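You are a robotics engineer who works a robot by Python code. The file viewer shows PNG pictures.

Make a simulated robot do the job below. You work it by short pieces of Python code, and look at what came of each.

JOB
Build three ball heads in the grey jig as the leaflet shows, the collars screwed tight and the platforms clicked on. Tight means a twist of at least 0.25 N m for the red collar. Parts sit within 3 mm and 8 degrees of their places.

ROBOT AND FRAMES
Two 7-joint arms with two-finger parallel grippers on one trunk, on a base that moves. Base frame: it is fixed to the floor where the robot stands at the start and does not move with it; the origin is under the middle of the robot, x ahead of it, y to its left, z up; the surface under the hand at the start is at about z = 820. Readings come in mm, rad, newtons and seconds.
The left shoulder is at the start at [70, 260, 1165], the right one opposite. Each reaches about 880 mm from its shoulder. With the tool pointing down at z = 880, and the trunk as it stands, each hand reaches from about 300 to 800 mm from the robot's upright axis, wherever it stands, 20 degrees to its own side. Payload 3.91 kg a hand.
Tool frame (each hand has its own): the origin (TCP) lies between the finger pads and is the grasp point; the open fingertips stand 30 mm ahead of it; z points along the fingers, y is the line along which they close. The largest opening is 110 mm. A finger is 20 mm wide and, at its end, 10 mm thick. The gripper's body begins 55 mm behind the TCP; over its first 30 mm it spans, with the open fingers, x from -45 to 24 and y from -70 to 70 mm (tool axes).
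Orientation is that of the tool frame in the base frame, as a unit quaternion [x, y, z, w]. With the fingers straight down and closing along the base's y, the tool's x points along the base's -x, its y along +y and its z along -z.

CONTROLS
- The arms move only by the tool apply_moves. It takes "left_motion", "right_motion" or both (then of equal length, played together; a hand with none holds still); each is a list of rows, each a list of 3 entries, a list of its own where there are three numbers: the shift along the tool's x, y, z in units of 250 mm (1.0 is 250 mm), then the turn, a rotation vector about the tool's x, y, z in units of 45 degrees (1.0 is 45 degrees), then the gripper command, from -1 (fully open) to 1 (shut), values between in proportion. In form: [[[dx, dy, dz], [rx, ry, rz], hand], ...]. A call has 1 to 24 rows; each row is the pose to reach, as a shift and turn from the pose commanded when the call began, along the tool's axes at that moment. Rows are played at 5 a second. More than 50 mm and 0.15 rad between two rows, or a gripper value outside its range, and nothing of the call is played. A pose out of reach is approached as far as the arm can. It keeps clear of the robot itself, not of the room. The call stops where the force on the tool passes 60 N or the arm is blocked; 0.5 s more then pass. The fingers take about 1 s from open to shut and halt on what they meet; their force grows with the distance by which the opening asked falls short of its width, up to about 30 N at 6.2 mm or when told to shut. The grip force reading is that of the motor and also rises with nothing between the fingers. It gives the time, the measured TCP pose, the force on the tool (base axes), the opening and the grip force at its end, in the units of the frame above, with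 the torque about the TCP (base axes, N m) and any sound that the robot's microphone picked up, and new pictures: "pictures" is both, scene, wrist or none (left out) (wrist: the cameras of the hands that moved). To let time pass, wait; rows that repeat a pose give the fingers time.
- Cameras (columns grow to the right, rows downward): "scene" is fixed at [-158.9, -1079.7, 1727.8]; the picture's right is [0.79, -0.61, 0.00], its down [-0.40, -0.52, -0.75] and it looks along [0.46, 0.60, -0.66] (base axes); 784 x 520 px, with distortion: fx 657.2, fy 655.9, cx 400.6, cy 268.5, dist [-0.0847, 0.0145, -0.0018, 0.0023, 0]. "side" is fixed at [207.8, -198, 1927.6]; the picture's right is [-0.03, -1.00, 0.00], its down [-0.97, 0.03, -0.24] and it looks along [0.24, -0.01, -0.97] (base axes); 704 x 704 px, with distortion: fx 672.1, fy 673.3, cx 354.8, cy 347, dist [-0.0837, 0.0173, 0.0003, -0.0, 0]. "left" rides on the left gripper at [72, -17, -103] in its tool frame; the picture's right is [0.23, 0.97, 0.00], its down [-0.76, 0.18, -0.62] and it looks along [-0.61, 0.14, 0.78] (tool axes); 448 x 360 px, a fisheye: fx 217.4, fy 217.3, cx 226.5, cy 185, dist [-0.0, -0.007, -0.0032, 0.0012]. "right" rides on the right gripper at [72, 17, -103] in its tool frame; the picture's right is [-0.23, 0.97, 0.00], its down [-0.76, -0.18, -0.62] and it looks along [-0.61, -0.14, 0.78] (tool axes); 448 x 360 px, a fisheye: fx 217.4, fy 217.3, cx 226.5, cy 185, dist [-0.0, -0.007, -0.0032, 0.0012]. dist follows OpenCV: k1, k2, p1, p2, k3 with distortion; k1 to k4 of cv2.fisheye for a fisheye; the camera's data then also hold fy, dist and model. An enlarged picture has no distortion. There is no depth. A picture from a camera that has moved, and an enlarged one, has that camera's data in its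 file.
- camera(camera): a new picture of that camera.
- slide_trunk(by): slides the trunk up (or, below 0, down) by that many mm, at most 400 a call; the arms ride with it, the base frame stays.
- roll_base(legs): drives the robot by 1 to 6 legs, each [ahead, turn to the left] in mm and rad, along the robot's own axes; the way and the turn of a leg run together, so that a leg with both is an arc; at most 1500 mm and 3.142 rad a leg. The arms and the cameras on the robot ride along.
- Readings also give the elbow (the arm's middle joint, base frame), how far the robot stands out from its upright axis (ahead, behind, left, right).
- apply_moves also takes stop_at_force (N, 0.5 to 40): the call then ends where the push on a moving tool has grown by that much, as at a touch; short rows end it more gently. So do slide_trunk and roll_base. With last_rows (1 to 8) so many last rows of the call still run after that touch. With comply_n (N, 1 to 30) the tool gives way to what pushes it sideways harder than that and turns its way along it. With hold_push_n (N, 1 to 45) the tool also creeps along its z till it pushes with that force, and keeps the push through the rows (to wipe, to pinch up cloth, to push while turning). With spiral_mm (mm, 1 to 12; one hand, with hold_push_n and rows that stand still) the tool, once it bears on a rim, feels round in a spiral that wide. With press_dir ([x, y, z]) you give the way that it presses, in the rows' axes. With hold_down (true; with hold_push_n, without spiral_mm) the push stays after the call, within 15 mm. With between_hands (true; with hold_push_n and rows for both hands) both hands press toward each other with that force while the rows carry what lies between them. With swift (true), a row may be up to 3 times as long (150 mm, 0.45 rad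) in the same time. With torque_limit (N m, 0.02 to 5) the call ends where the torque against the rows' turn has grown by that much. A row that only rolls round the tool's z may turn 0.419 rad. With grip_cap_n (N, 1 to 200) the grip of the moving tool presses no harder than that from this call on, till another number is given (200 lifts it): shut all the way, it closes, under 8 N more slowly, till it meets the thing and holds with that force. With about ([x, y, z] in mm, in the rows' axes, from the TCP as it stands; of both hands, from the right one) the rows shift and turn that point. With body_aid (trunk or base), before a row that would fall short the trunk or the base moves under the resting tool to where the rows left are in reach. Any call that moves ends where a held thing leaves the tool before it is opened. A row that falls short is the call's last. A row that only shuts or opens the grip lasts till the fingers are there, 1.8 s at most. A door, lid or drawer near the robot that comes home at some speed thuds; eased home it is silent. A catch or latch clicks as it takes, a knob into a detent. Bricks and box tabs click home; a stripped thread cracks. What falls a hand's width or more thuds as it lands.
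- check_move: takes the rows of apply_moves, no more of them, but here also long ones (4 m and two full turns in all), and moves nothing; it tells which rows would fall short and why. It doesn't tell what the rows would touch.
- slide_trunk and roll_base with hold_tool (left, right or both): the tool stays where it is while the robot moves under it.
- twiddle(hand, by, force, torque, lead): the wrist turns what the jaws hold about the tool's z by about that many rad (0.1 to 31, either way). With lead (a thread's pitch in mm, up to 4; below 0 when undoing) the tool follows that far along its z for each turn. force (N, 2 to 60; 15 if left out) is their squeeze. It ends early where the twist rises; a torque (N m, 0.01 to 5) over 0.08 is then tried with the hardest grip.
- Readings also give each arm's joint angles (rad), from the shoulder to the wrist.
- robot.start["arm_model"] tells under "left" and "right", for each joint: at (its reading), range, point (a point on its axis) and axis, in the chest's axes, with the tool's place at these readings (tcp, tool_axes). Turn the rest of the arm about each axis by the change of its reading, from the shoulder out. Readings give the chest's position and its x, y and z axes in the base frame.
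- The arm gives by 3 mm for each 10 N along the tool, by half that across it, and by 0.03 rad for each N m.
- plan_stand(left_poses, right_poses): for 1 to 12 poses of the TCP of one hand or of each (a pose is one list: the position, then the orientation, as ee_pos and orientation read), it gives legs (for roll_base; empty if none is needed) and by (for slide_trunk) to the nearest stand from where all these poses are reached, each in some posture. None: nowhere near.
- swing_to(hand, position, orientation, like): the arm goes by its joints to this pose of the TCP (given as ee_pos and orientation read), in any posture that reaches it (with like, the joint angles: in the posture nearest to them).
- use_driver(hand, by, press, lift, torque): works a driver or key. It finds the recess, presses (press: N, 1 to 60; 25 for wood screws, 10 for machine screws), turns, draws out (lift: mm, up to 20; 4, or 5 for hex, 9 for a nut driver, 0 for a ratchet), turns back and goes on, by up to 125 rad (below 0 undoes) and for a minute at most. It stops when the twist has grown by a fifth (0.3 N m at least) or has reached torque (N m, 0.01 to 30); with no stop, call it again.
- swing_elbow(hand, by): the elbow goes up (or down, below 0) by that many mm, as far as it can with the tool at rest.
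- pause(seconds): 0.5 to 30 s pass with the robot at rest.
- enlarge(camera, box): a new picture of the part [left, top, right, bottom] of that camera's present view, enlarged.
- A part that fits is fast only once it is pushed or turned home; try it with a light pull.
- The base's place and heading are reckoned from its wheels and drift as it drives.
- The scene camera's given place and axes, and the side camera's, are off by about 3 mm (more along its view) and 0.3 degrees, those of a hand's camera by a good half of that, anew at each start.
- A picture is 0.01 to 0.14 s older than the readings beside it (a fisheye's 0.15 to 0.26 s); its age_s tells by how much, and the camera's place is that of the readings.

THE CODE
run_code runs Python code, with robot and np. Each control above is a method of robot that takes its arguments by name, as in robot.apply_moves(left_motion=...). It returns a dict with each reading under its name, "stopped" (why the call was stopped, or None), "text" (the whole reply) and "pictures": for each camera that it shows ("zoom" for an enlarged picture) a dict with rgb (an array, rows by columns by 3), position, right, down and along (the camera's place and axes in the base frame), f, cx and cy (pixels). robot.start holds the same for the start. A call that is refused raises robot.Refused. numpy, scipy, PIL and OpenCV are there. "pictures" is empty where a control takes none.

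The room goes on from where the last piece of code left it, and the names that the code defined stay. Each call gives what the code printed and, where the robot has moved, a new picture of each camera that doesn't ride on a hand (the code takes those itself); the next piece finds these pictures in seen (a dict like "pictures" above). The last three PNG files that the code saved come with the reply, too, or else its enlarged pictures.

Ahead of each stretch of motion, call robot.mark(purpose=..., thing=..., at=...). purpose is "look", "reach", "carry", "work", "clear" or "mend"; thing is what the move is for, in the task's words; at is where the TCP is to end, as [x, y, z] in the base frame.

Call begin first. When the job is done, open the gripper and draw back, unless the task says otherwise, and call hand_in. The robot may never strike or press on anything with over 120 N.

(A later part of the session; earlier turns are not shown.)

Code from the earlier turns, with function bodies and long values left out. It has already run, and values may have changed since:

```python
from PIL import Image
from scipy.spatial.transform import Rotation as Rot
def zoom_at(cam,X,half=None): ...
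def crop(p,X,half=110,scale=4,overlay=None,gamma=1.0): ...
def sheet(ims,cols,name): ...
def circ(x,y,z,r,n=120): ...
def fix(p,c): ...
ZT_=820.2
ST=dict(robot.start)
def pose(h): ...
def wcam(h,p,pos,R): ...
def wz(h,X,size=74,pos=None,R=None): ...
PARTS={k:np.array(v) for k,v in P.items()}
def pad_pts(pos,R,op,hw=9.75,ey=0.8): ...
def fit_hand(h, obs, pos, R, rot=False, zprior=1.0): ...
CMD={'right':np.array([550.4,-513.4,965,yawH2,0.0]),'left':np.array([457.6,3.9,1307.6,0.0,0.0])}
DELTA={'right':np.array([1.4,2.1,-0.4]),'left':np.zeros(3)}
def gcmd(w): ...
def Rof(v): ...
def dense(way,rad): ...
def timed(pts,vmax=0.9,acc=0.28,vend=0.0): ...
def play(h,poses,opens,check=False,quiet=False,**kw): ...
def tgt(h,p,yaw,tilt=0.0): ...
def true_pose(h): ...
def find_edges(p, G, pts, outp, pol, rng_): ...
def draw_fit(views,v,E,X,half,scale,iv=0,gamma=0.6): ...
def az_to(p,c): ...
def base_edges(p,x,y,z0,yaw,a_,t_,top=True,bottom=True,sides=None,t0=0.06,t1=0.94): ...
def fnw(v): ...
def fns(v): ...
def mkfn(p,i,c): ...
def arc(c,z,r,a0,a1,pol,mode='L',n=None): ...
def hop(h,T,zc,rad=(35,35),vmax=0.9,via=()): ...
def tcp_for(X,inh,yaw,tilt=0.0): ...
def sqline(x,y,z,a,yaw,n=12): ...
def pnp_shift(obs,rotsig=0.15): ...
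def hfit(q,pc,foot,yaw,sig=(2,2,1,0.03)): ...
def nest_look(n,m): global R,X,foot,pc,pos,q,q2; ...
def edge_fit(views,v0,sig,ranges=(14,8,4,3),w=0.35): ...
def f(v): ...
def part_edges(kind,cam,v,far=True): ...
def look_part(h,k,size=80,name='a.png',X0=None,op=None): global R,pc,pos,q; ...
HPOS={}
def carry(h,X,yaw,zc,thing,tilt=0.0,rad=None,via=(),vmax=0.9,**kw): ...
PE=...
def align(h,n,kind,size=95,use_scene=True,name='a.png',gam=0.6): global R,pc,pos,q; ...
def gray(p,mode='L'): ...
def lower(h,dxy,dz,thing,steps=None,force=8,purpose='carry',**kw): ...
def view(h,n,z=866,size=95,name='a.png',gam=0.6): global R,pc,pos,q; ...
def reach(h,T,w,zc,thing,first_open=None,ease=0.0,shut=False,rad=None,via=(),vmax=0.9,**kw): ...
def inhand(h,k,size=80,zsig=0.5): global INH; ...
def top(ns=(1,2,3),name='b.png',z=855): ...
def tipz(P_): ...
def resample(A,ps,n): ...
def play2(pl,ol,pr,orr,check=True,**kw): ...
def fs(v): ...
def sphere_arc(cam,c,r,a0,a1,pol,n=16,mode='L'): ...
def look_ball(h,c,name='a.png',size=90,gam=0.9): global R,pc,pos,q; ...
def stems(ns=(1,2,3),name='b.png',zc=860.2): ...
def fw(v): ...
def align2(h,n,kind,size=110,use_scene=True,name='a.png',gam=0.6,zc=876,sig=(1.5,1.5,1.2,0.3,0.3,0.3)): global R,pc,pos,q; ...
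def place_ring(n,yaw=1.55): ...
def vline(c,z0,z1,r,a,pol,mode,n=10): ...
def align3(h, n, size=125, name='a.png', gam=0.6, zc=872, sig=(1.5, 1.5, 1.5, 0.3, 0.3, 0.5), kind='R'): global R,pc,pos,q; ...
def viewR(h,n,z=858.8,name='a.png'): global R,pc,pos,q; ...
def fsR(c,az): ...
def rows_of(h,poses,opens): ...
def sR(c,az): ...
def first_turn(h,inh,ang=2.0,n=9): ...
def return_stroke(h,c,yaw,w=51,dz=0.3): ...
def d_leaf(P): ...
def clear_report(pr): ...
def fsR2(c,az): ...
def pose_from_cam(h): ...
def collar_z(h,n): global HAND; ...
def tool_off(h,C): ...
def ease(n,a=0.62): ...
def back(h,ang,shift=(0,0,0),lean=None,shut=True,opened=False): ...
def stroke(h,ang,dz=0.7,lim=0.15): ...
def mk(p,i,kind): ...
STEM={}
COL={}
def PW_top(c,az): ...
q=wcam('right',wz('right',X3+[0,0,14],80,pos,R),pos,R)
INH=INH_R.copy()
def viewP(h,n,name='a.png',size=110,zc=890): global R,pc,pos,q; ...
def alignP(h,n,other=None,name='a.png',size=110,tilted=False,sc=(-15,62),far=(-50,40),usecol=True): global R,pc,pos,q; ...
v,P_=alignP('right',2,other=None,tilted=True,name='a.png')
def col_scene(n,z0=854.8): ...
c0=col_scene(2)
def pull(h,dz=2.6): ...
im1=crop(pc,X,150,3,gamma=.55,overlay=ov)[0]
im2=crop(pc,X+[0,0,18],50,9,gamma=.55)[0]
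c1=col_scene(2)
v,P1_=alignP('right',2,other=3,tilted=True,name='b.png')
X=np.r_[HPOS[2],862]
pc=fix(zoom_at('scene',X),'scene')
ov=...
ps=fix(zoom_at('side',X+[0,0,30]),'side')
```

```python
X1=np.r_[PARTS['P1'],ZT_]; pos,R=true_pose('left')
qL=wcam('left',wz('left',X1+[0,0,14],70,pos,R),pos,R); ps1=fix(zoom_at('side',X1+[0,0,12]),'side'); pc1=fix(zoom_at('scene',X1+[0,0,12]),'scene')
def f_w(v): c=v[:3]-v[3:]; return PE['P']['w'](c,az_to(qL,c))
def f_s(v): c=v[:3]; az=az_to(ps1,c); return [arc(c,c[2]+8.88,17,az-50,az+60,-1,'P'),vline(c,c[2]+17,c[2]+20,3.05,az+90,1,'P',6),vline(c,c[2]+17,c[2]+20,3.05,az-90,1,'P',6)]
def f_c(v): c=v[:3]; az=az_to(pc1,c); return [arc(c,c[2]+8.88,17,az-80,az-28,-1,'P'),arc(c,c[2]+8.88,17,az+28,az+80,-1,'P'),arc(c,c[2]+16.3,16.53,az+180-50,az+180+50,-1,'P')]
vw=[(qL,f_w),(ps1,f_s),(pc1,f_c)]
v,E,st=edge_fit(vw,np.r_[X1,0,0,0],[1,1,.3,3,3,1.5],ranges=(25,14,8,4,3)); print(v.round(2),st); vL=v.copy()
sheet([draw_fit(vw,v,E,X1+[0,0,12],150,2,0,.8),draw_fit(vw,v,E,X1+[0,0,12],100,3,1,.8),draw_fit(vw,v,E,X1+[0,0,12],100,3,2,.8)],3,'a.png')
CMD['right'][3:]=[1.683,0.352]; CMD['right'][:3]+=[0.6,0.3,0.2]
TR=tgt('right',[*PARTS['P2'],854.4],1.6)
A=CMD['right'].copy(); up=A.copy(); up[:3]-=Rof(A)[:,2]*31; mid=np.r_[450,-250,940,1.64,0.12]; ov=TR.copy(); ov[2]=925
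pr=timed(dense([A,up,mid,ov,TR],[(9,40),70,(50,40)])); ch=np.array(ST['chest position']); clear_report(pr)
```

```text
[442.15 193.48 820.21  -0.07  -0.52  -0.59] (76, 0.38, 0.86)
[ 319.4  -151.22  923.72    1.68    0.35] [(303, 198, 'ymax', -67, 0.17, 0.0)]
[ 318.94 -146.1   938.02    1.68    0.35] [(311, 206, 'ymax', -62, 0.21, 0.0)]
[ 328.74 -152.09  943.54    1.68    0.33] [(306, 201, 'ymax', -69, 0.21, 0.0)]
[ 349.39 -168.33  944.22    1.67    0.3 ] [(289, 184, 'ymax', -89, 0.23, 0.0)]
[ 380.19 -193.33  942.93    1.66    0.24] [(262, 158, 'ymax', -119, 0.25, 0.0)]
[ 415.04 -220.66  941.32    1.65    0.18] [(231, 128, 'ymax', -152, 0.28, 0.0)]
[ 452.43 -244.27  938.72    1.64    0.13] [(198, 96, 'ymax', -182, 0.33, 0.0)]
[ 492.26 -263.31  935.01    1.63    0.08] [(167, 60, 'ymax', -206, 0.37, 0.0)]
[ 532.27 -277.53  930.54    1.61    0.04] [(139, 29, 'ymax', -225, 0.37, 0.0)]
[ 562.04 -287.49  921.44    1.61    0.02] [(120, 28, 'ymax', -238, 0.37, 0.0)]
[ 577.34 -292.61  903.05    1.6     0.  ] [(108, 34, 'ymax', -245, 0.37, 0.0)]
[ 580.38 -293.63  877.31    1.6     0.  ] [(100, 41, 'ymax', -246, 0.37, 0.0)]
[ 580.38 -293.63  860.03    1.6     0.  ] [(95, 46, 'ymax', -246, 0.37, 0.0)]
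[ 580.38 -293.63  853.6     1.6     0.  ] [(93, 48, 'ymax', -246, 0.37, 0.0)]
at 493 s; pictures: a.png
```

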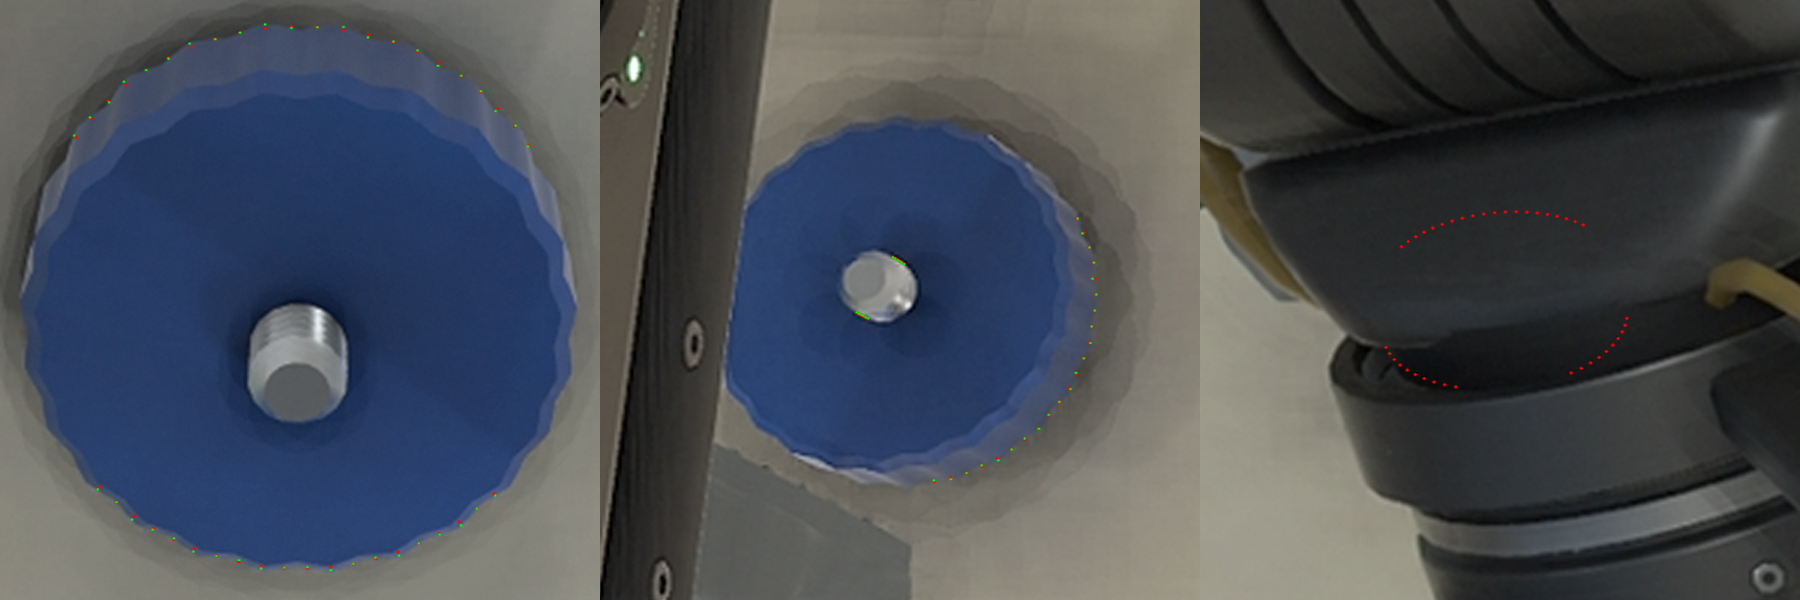

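```python
PARTS['P1']=vL[:2].copy(); CMD['left'][:3]+=vL[3:]
A=CMD['right'].copy(); up=A.copy(); up[:3]-=Rof(A)[:,2]*32; mid=np.r_[455,-278,940,1.64,0.10]; ov=TR.copy(); ov[2]=920; ov[1]-=4
pr=timed(dense([A,up,mid,ov,TR],[(8,40),70,(50,38)])); clear_report(pr)
pr=[A]+list(pr); n=len(pr)
TL=tgt('left',[*PARTS['P1'],854.4],1.5); AL=CMD['left'].copy(); s=np.clip((np.arange(1,n+1)-(n-6))/6,0,1); s=3*s**2-2*s**3
pl=[AL+(TL-AL)*a for a in s]
robot.mark(purpose='reach',thing='blue platforms',at=(TR[:3]+DELTA['right']).round(1).tolist())
r=play2(pl+[TL],[50.5]*n+[0],pr+[TR],[50]*n+[0],check=True)
inhand('right','P2',size=80,zsig=1.0); INH_R=INH.copy(); im1=np.array(Image.open('a.png'))
inhand('left','P1',size=80,zsig=1.0); INH_L=INH.copy(); im2=np.array(Image.open('a.png'))
Image.fromarray(np.vstack([im1,im2])).resize((1200,1200)).save('a.png')
def final(ns,name='b.png'):
    ims=[]
    for c,hf,sc in (('side',100,3),('scene',150,2)):
        for n_ in ns:
            X=np.r_[HPOS[n_],885 if c=='side' else 866]; p=fix(zoom_at(c,X),c)
            ov=[(circ(*COL[n_][:2],882.3+15.4,16.85,36),(255,255,0)),(circ(*COL[n_][:2],882.3+22.5,2.2,12),(255,0,0))]
            ims.append(crop(p,X,hf,sc,gamma=.65,overlay=ov)[0])
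    sheet(ims,max(len(ns),2),name)
final((2,))
```

```text
[ 319.4  -151.16  923.88    1.68    0.35] [(303, 198, 'ymax', -67, 0.17, 0.0)]
[ 318.79 -145.72  938.81    1.68    0.35] [(312, 207, 'ymax', -61, 0.21, 0.0)]
[ 326.97 -151.84  944.5     1.68    0.34] [(308, 203, 'ymax', -69, 0.2, 0.0)]
[ 345.46 -169.63  945.17    1.67    0.3 ] [(292, 188, 'ymax', -90, 0.21, 0.0)]
[ 373.52 -197.39  943.85    1.67    0.25] [(268, 164, 'ymax', -122, 0.24, 0.0)]
[ 405.38 -228.91  942.34    1.66    0.19] [(240, 137, 'ymax', -159, 0.27, 0.0)]
[ 439.94 -257.27  939.93    1.64    0.14] [(211, 107, 'ymax', -194, 0.31, 0.0)]
[ 479.5  -277.72  935.54    1.63    0.09] [(181, 73, 'ymax', -220, 0.37, 0.0)]
[ 522.05 -288.5   929.3     1.62    0.05] [(151, 42, 'ymax', -235, 0.37, 0.0)]
[ 556.64 -293.7   920.31    1.61    0.02] [(127, 34, 'ymax', -244, 0.37, 0.0)]
[ 575.66 -295.8   902.73    1.6     0.  ] [(111, 37, 'ymax', -248, 0.37, 0.0)]
[ 580.38 -295.08  877.8     1.6     0.  ] [(101, 42, 'ymax', -248, 0.37, 0.0)]
[ 580.38 -294.02  860.15    1.6     0.  ] [(95, 46, 'ymax', -246, 0.37, 0.0)]
[ 580.38 -293.63  853.6     1.6     0.  ] [(93, 48, 'ymax', -246, 0.37, 0.0)]
left t 497.6 p [441.3 193.  853.6] yaw/lean (1.5001, array([0.0001, 0.0028])) F [-0.2, 0.4, -1.0] T [0.01, -0.04, -0.01] op 32.5 gf 30.2 q [ 1.54  0.41 -2.17  1.89 -0.99 -0.21 -1.78] chest z 1279.1 stopped None
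  >> left joints allow a turn about the tool's z of: [1.222, -4.887] | right joints allow a turn about the tool's z of: [2.443, -4.014]
right t 497.6 p [ 578.  -294.7  854.9] yaw/lean (1.5963, array([-0.0014,  0.0014])) F [-0.5, -0.3, 0.7] T [0.0, 0.0, 0.06] op 32.8 gf 30.2 q [ 1.54  0.48 -2.17  1.33 -0.97  0.11  0.87] chest z 1279.1 stopped None
read-cmd [0.  0.5 0.5] [-2.4 -1.1  1.3]
in hand [-1.89  0.03 34.15] (42, 0.72, 0.79)
in hand [-0.51 -0.09 34.11] (42, 0.79, 0.86)
at 498 s; pictures: scene, side, a.png, b.png
```

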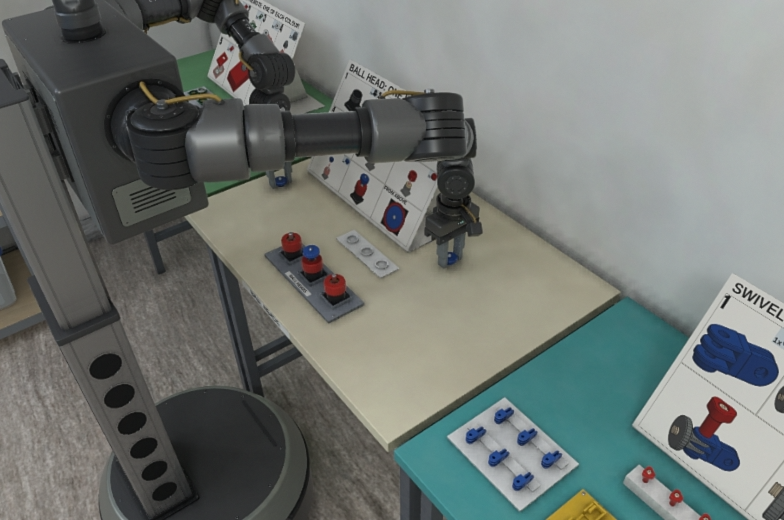

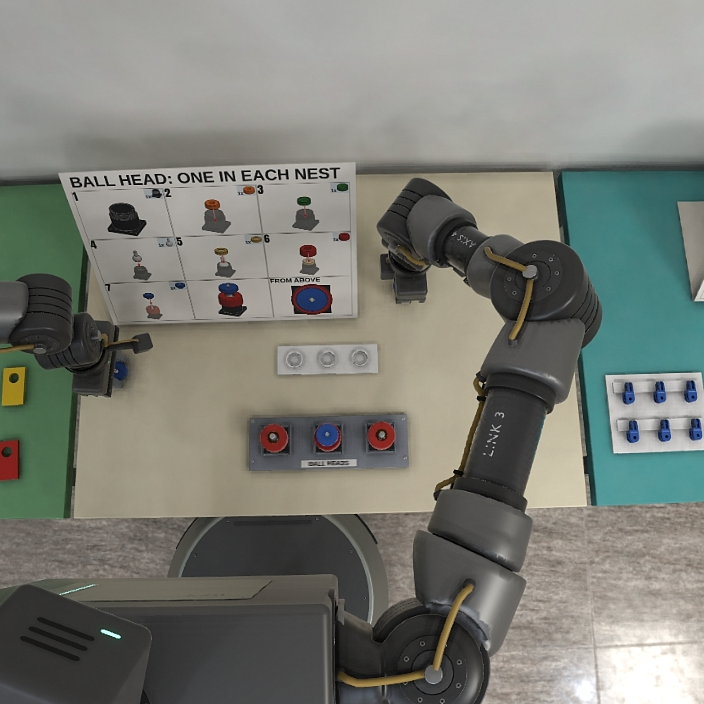

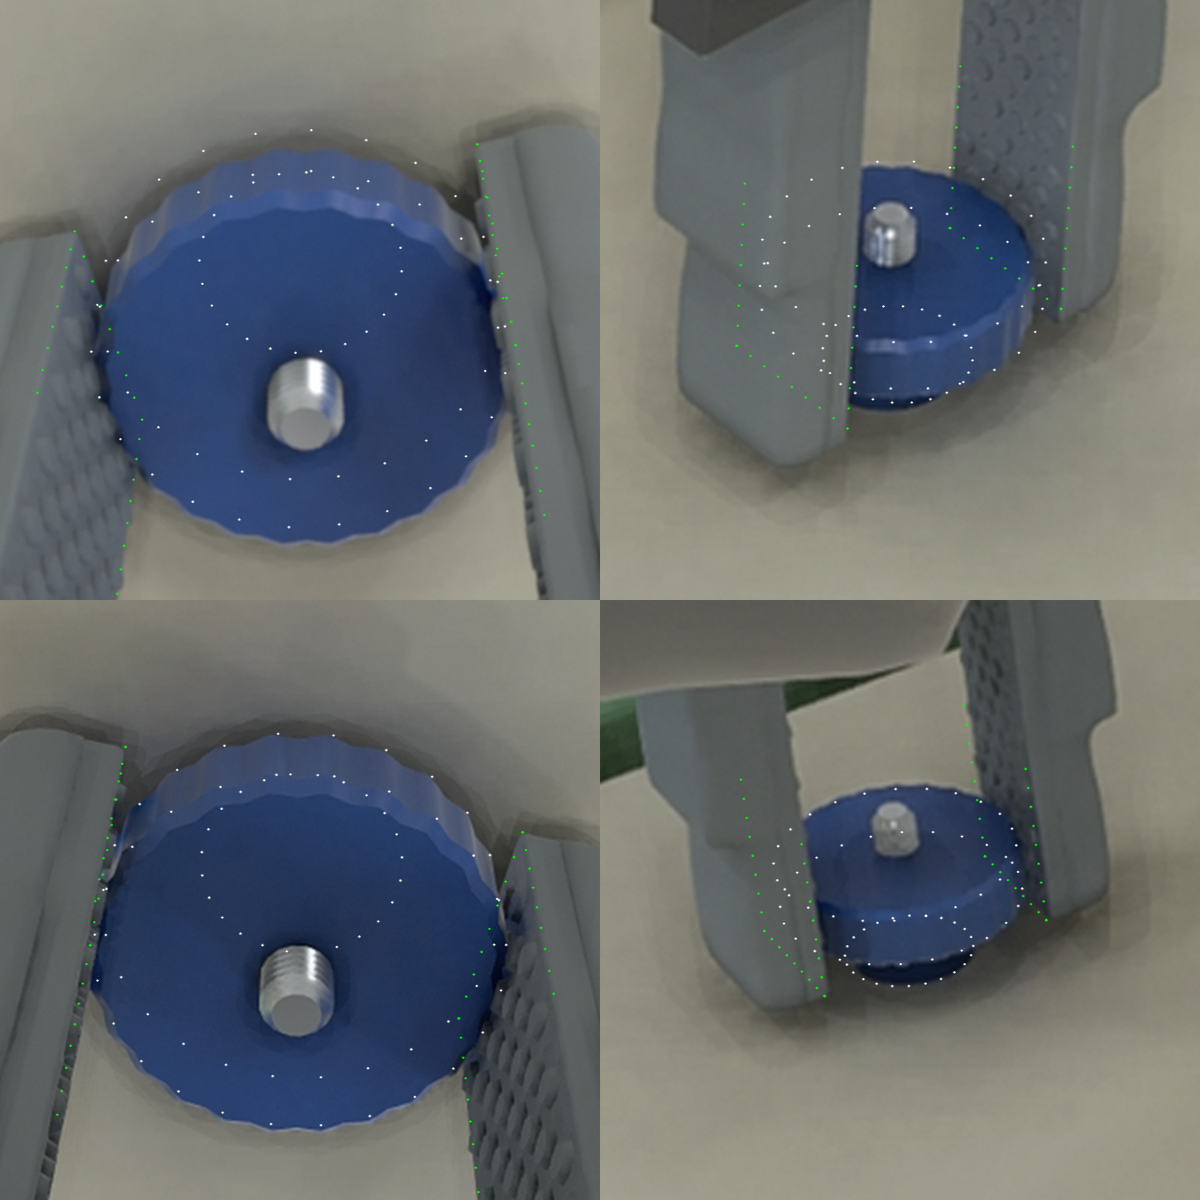

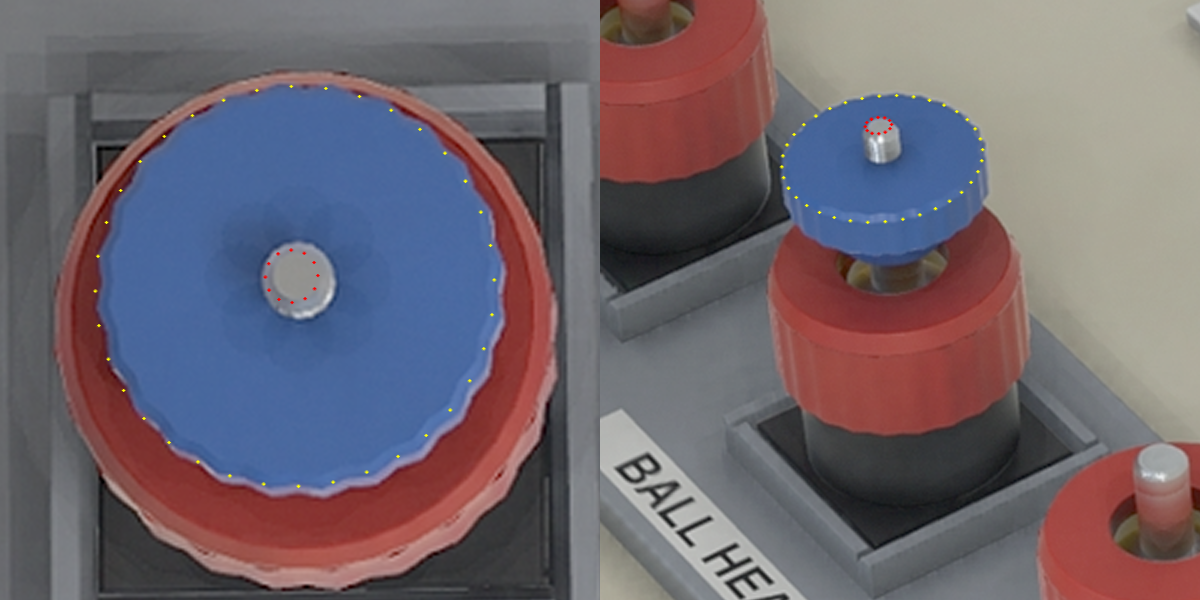

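```python
INH=INH_L.copy()
r=carry('left',np.r_[STEM[1][:2],896.0],1.5,938,'blue platform',rad=((50,70),(40,6)),vmax=0.8)
if r['stopped'] is None: v,P_=alignP('left',1,other=None,tilted=False,name='a.png')
```

```text
left t 500.6 p [322.2 -76.9 929.1] yaw/lean (1.5001, array([0.0001, 0.0028])) F [0.1, 0.5, 0.3] T [0.01, 0.03, 0.0] op 32.5 gf 29.9 q [ 1.62 -0.32 -1.94  1.85 -1.19 -0.06 -1.06] chest z 1278.8 stopped None
  >> left joints allow a turn about the tool's z of: [1.92, -4.014]
   rows 13 read-cmd [ 0.7 -0.8  0.3]
hand off [ 0.91  1.07 -1.16] in-hand [ 0.09 -0.27 -0.42] (96, 0.47, 0.86) part [323.49 -73.73 894.42] to stem [-1.   -0.86]
at 501 s; pictures: scene, side, a.png
```

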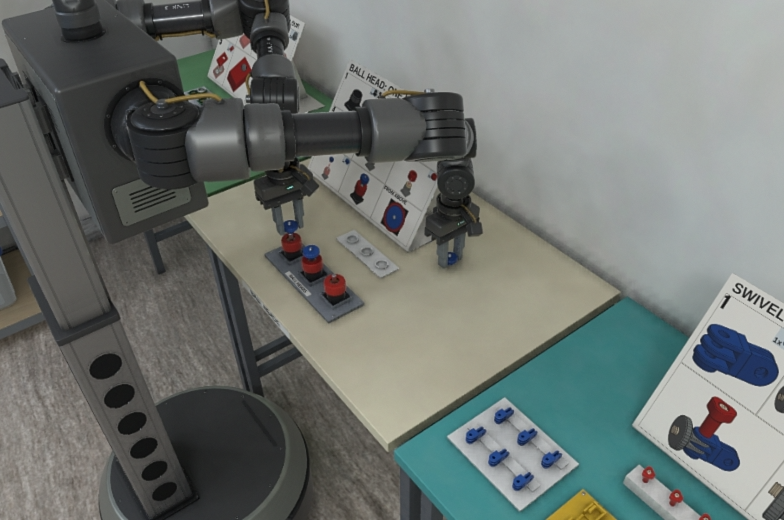

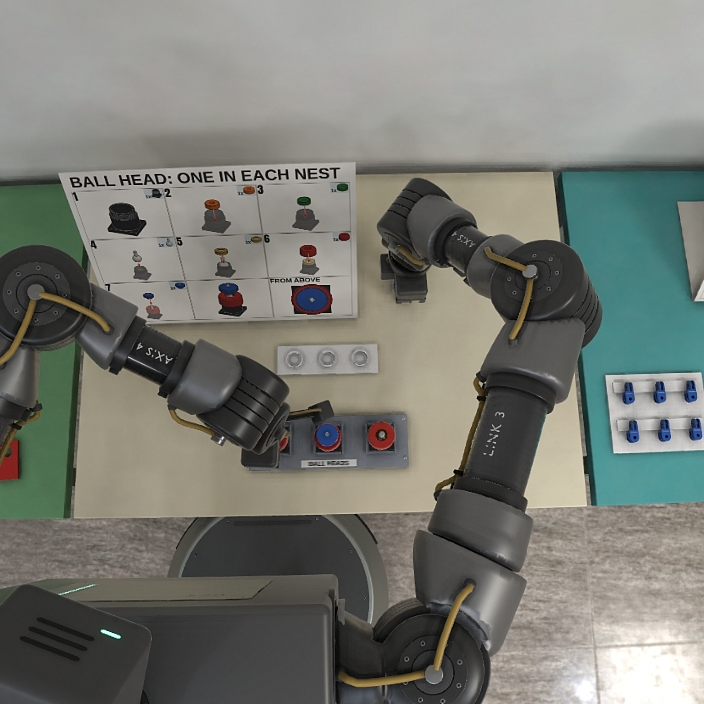

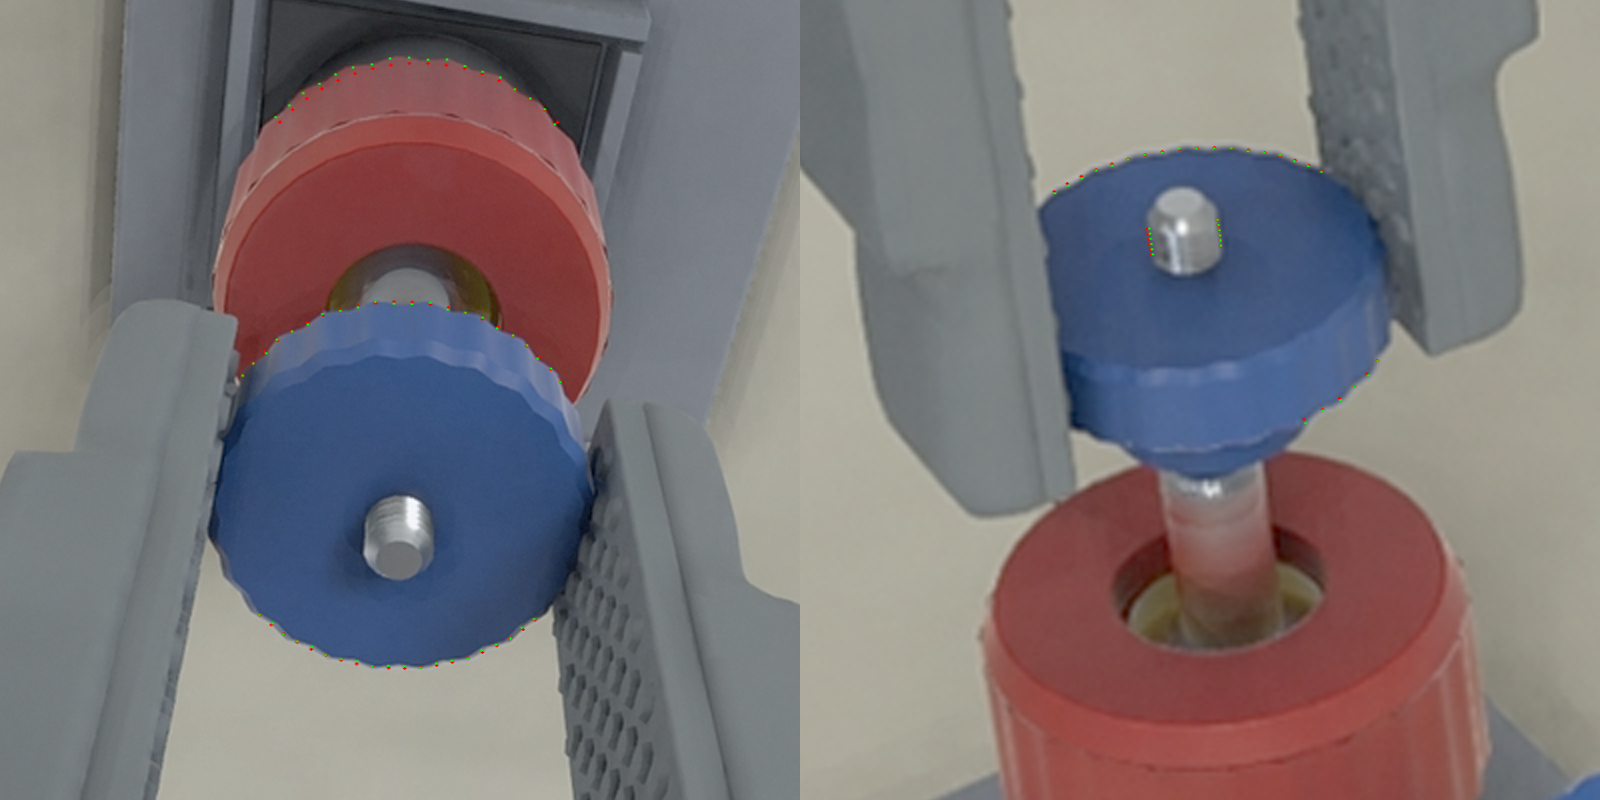

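```python
def alignP2(h,n,name='a.png',size=120):
    global pos,R,q,pc
    pos=true_pose(h)[0]; Rc=true_pose(h)[1]; R=(Rot.from_matrix(np.array([Rc,pose(h)[1]])).mean()).as_matrix()
    part=pos+R@INH; X=np.r_[STEM[n][:2],885]
    q=wcam(h,wz(h,X,size,pos,R),pos,R); pc=fix(zoom_at('scene',X),'scene')
    def fw(v):
        c=COL[n]-v[:3]; az=az_to(q,c); pp=part+v[3:6]; out=PE['P']['w'](pp,az_to(q,pp))
        out+=[arc(pp,pp[2]+22.6,2.0,0,345,0,'L',12)] if False else []
        out+=[vline(pp,pp[2]+17.3,pp[2]+20.3,3.05,az+90,1,'P',6),vline(pp,pp[2]+17.3,pp[2]+20.3,3.05,az-90,1,'P',6)]
        out+=[arc(c,c[2],21.37,az-65,az+65,-1,'R')]
        if pp[2]>891: out+=[arc(c,c[2]+21.09,9.43,az-60,az+60,1,'R',14)]
        out+=[vline(c,c[2]+3,c[2]+16,21.5,az+76,-1,'R'),vline(c,c[2]+3,c[2]+16,21.5,az-76,-1,'R')]
        return out
    def fs(v):
        pp=part+v[3:6]+v[:3]+v[6:9]; az=az_to(pc,pp); c=COL[n]+v[6:9]
        return [arc(pp,pp[2]+8.88,17.0,az+28,az+70,-1,'P'),arc(pp,pp[2]+16.3,16.53,az+180-35,az+180+45,-1,'P'),arc(pp,pp[2],8.9,az-35,az+35,-1,'P',10),
                vline(pp,pp[2]+17.5,pp[2]+20.3,3.05,az+90,1,'P',6),vline(pp,pp[2]+17.5,pp[2]+20.3,3.05,az-90,1,'P',6),
                arc(c,c[2],21.37,az-70,az+70,-1,'R'),arc(c,c[2]+21.09,9.43,az-60,az+60,1,'R',12)]
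    vw=[(q,fw),(pc,fs)]
    v,E,st=edge_fit(vw,np.zeros(9),(2,2,1.5,.6,.6,1.0,.1,.1,.1),ranges=(22,12,6,4,3))
    P_=part+v[:3]+v[3:6]; print('hand off',v[:3].round(2),'in-hand',v[3:6].round(2),v[6:].round(2),st,'part',P_.round(2),'to stem',(STEM[n][:2]-P_[:2]).round(2),'to axis',(COL[n][:2]-P_[:2]).round(2))
    sheet([draw_fit(vw,v,E,X,200,2,0,.6),draw_fit(vw,v,E,X-[0,0,5],133,3,1,.6)],2,name); return v,P_
v,P_=alignP2('left',1)
```

```text
hand off [ 0.26  1.26 -0.66] in-hand [ 0.14 -0.17 -0.83] [ 0.01 -0.02 -0.03] (200, 0.45, 0.86) part [322.9  -73.45 894.51] to stem [-0.4  -1.14] to axis [-1.   -0.91]
at 501 s; pictures: a.png
```

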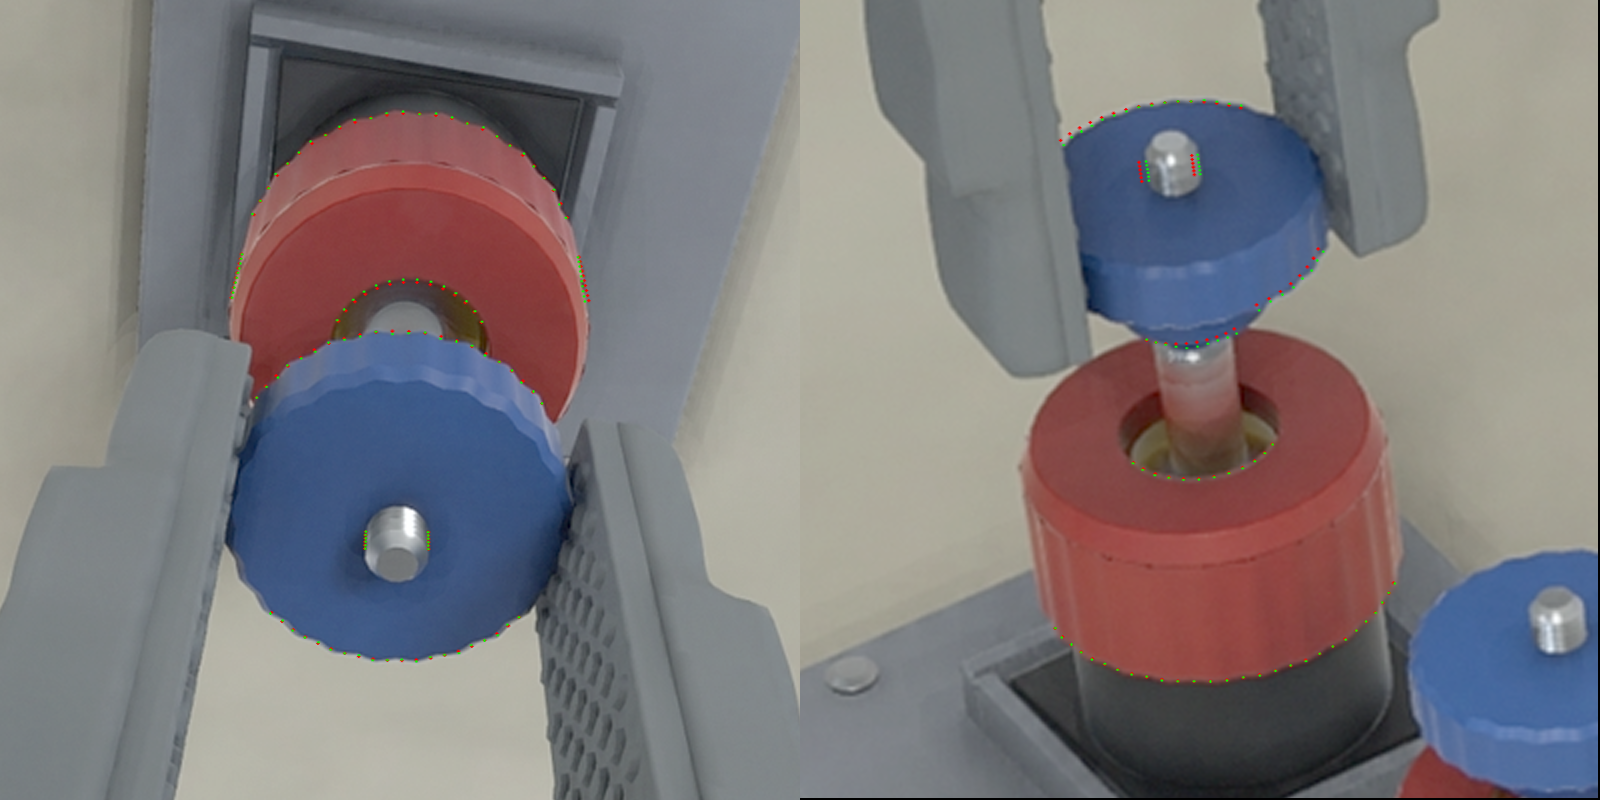

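```python
A_hover=CMD['left'].copy(); p_hover=pose('left')[0].copy()
r=lower('left',(-0.7,-0.9),16.5,'blue platform',steps=[0.7,2.5,4.5,6,7.5,9,10.5,12,13.5,15,16.5],force=5)
d=pose('left')[0]-p_hover; print(d)
CMD['left']=A_hover+[-0.7,-0.9,d[2] if r['stopped'] else -16.5,0,0]
v,P_=alignP2('left',1)
```

```text
left t 503.4 p [321.5 -76.2 916.1] yaw/lean (1.5001, array([0.0016, 0.0042])) F [-0.1, 0.5, 0.8] T [0.05, 0.06, 0.01] op 32.5 gf 29.5 q [ 1.59 -0.32 -1.96  1.83 -1.18 -0.08 -1.08] chest z 1278.7 stopped stopped in row 11 (left hand): the force on the tool changed by as much as was asked; the commanded pose now lies on the row's line, as far along as the tool got
  >> left joints allow a turn about the tool's z of: [1.92, -4.014] | heard: snap | stopped in row 11 (left hand): the force on the tool changed by as much as was asked; the commanded pose now lies on the row's line, as far along as the tool got
   rows 11 read-cmd [  0.   -0.1 -12.7]
[ -0.7   0.7 -13. ]
hand off [-0.07  0.53 -0.29] in-hand [ 0.1  -0.2  -0.58] [-0.   -0.02 -0.02] (184, 0.34, 1.0) part [321.85 -75.09 882.13] to stem [0.64 0.5 ] to axis [0.05 0.73]
at 503 s; pictures: scene, side, a.png
```

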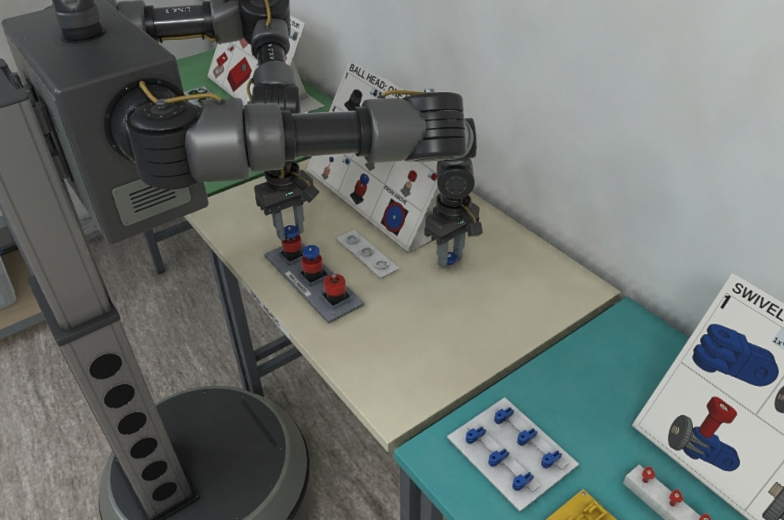

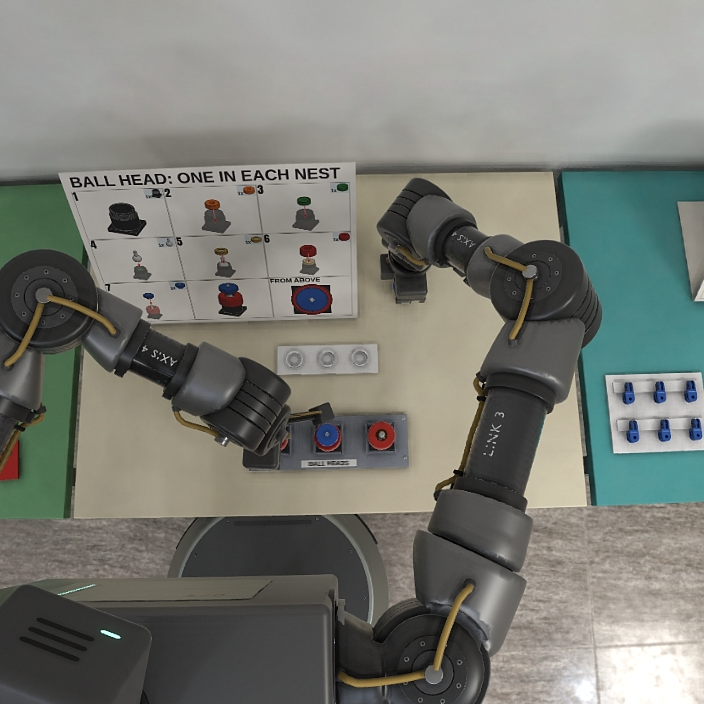

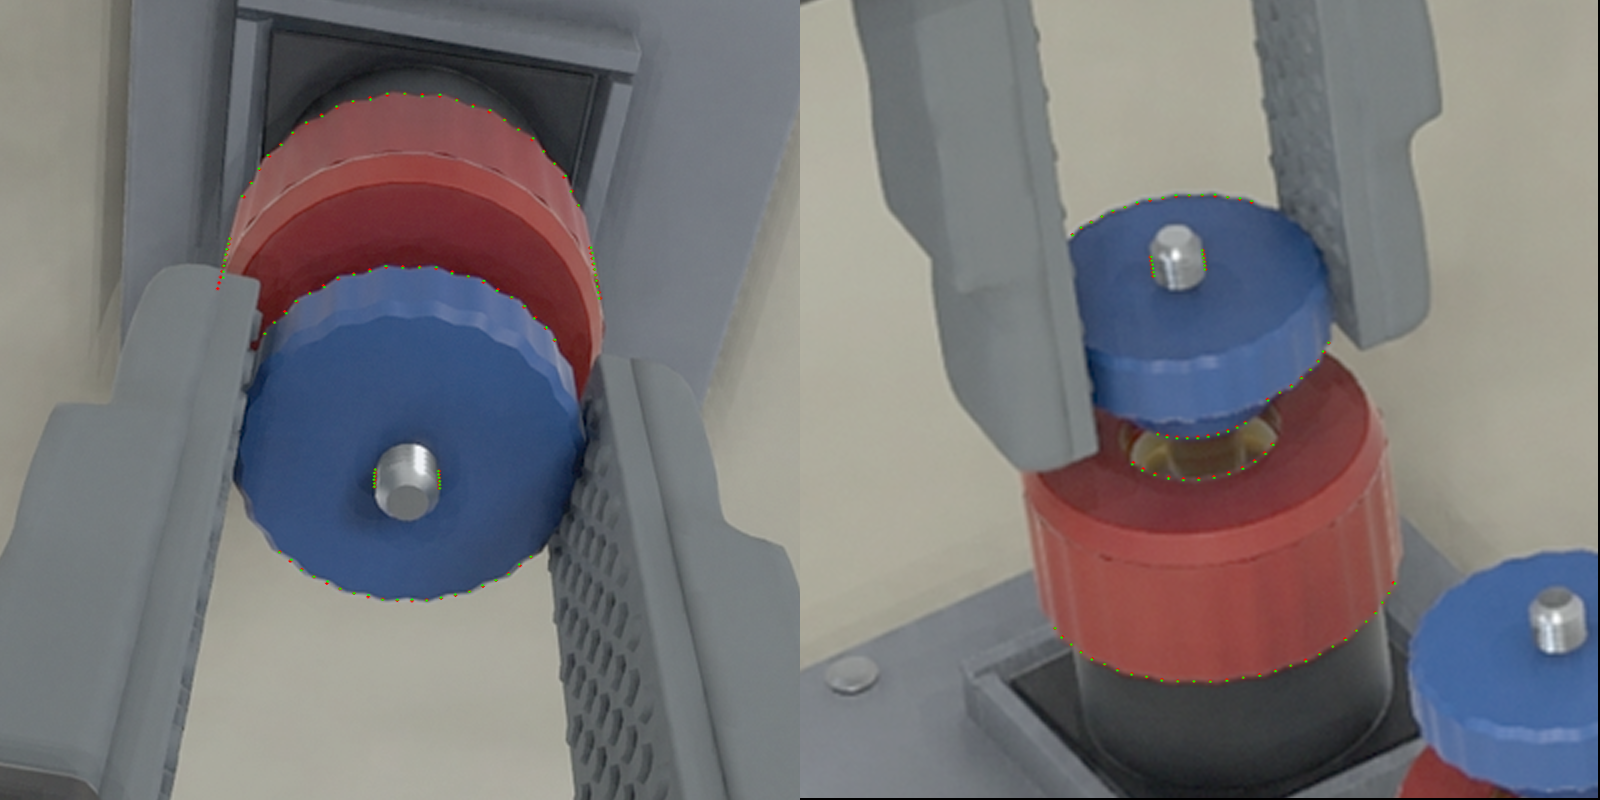

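```python
X=np.r_[HPOS[1],880]; pb=fix(zoom_at('scene',X),'scene')
r=pull('left',2.4)
pa=fix(zoom_at('scene',X),'scene')
ov=[(circ(*COL[1][:2],875.85,19.5,40),(0,255,0))]
sheet([crop(pb,X,66,6,gamma=.55,overlay=ov)[0],crop(pa,X,66,6,gamma=.55,overlay=ov)[0]],2,'a.png')
```

```text
left t 504.1 p [321.  -75.4 916.7] yaw/lean (1.5001, array([0.0016, 0.0042])) F [0.4, 0.7, -0.9] T [-0.01, 0.0, -0.04] op 32.5 gf 30.3 q [ 1.6  -0.32 -1.96  1.84 -1.18 -0.08 -1.08] chest z 1278.8 stopped None
  >> left joints allow a turn about the tool's z of: [1.92, -4.014]
   rows 3 read-cmd [ 0.2  1.6 -1.5]
at 504 s; pictures: scene, side, a.png
```

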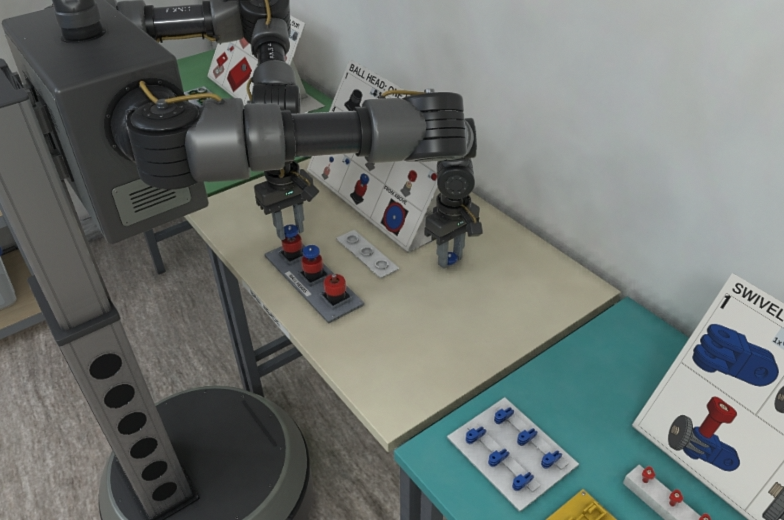

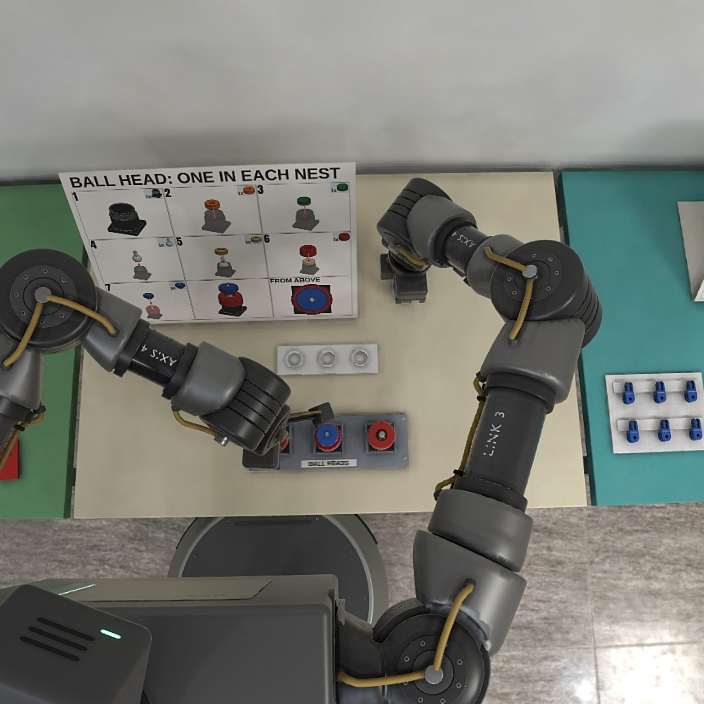

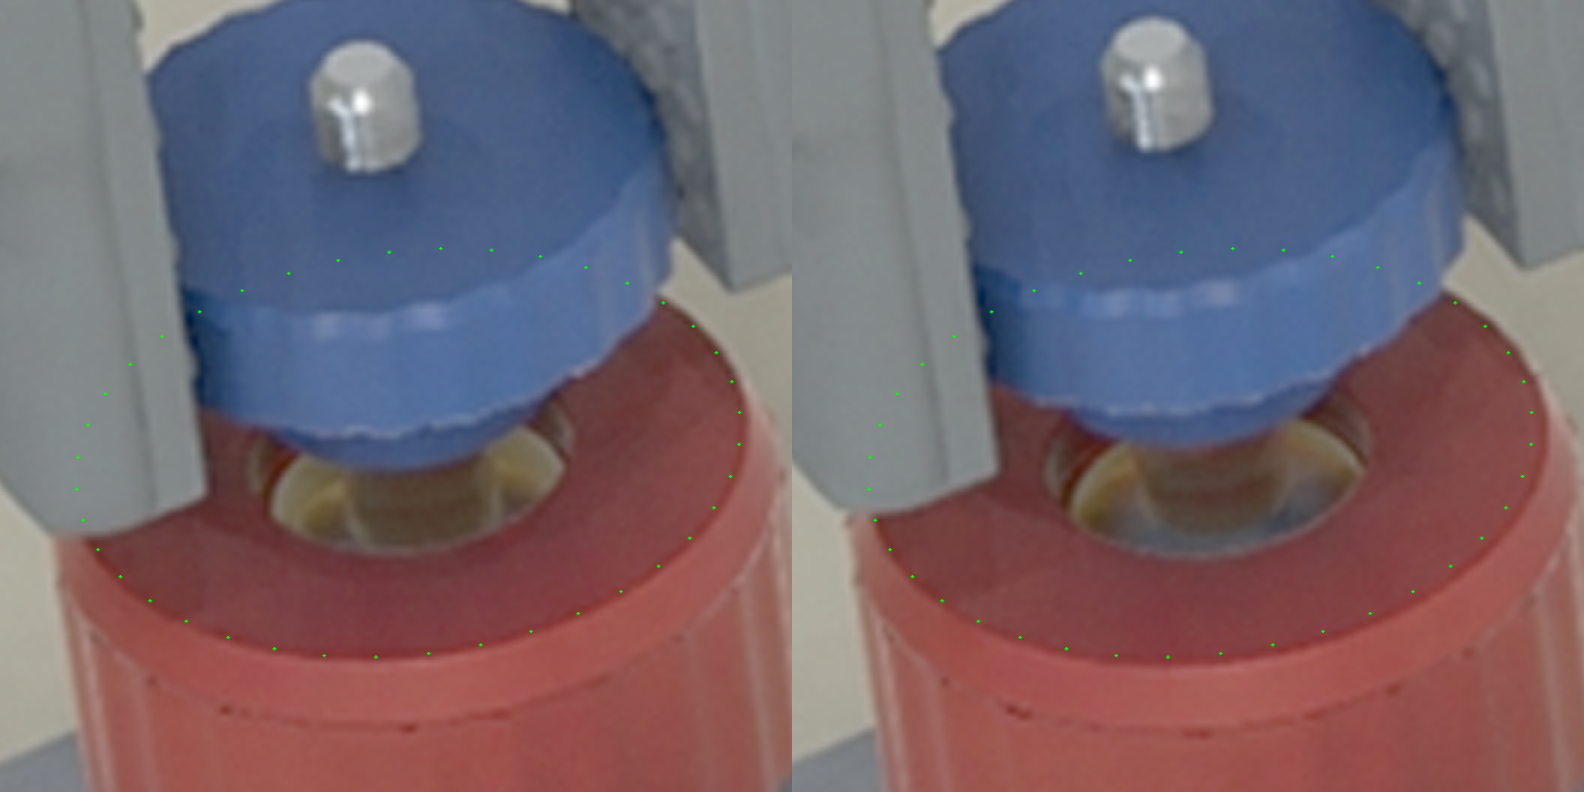

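```python
r=lower('left',(0.0,0.4),2.7,'blue platform',steps=[1.2,2.2,2.7],force=8,purpose='work')
v,P_=alignP2('left',1)
INH=INH_R.copy()
TN=tgt('right',tcp_for(np.r_[STEM[3][:2],896.0],INH_R,1.55),1.55)
CMDr=CMD['right'].copy(); CMD['right'][:3]+=[-1.6,-1.3,0]; CMD['right'][3]=1.598
A=CMD['right'].copy(); up=A.copy(); up[2]=925; up[1]-=6; mid=np.r_[480,-290,936,1.58,0]; ov=TN.copy(); ov[2]=936
pr=timed(dense([A,up,mid,ov,TN],[(45,45),50,(45,5)]),vmax=0.8); ch=np.array(ST['chest position']); clear_report(pr)
AL=CMD['left'].copy(); PK=np.r_[345,235,985,1.5,0]; up=AL.copy(); up[2]=948
pl=timed(dense([AL,up,PK],[(10,60)])); print(len(pl),len(pr))
pl=[AL]+list(resample(AL,pl,len(pr)-1)) if len(pl)<len(pr) else pl
print(np.round(pl,1))
play2(pl,[52]*4+[60]*(len(pl)-4),pr,[0]*len(pr),check='only')
```

```text
left t 505.1 p [319.9 -76.8 917.2] yaw/lean (1.5001, array([0.0001, 0.0028])) F [-0.9, 0.8, 2.5] T [0.07, -0.02, -0.03] op 32.5 gf 30.4 q [ 1.59 -0.32 -1.96  1.83 -1.18 -0.08 -1.08] chest z 1278.9 stopped None
  >> left joints allow a turn about the tool's z of: [1.92, -4.014]
   rows 3 read-cmd [-0.9 -0.2  1.7]
hand off [-0.14  0.33 -0.43] in-hand [ 0.09 -0.11 -0.68] [-0.02 -0.02 -0.03] (184, 0.43, 0.96) part [321.74 -74.82 881.59] to stem [0.75 0.23] to axis [0.16 0.46]
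[ 578.78 -295.58  861.33    1.6     0.  ] [(98, 46, 'ymax', -248, 0.37, 0.0)]
[ 578.74 -297.35  882.55    1.6     0.  ] [(105, 42, 'ymax', -250, 0.37, 0.0)]
[ 571.67 -298.78  909.62    1.6     0.  ] [(119, 41, 'ymax', -251, 0.37, 0.0)]
[ 552.43 -297.81  925.55    1.59    0.  ] [(136, 40, 'ymax', -251, 0.37, 0.0)]
[ 518.43 -294.16  931.65    1.59    0.  ] [(160, 52, 'ymax', -248, 0.37, 0.0)]
[ 479.7  -288.03  934.66    1.58    0.  ] [(188, 77, 'ymax', -242, 0.37, 0.0)]
[ 441.31 -279.58  935.95    1.57    0.  ] [(216, 107, 'ymax', -234, 0.37, 0.0)]
[ 403.28 -269.5   936.      1.57    0.  ] [(245, 137, 'ymax', -224, 0.31, 0.0)]
[ 366.81 -259.75  936.      1.56    0.  ] [(273, 167, 'ymax', -213, 0.18, 0.0)]
[ 339.7  -252.5   935.49    1.55    0.  ] [(295, 190, 'ymax', -206, 0.09, 0.0)]
[ 323.19 -248.09  933.47    1.55    0.  ] [(307, 203, 'ymax', -201, 0.04, 0.0)]
[ 319.56 -247.12  929.35    1.55    0.  ] [(308, 204, 'ymax', -200, 0.03, 0.0)]
12 12
[[320.8 -76.6 923.5   1.5   0. ]
 [320.8 -76.3 939.4   1.5   0. ]
 [321.9 -62.2 947.1   1.5   0. ]
 [324.2 -32.8 953.    1.5   0. ]
 [327.5   9.4 958.2   1.5   0. ]
 [330.9  53.9 963.5   1.5   0. ]
 [334.4  98.3 968.8   1.5   0. ]
 [337.8 142.8 974.    1.5   0. ]
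 [340.9 182.4 978.7   1.5   0. ]
 [343.1 210.9 982.1   1.5   0. ]
 [344.5 228.5 984.2   1.5   0. ]
 [345.  235.  985.    1.5   0. ]]
every row is in reach
at 505 s; pictures: scene, side, a.png
```

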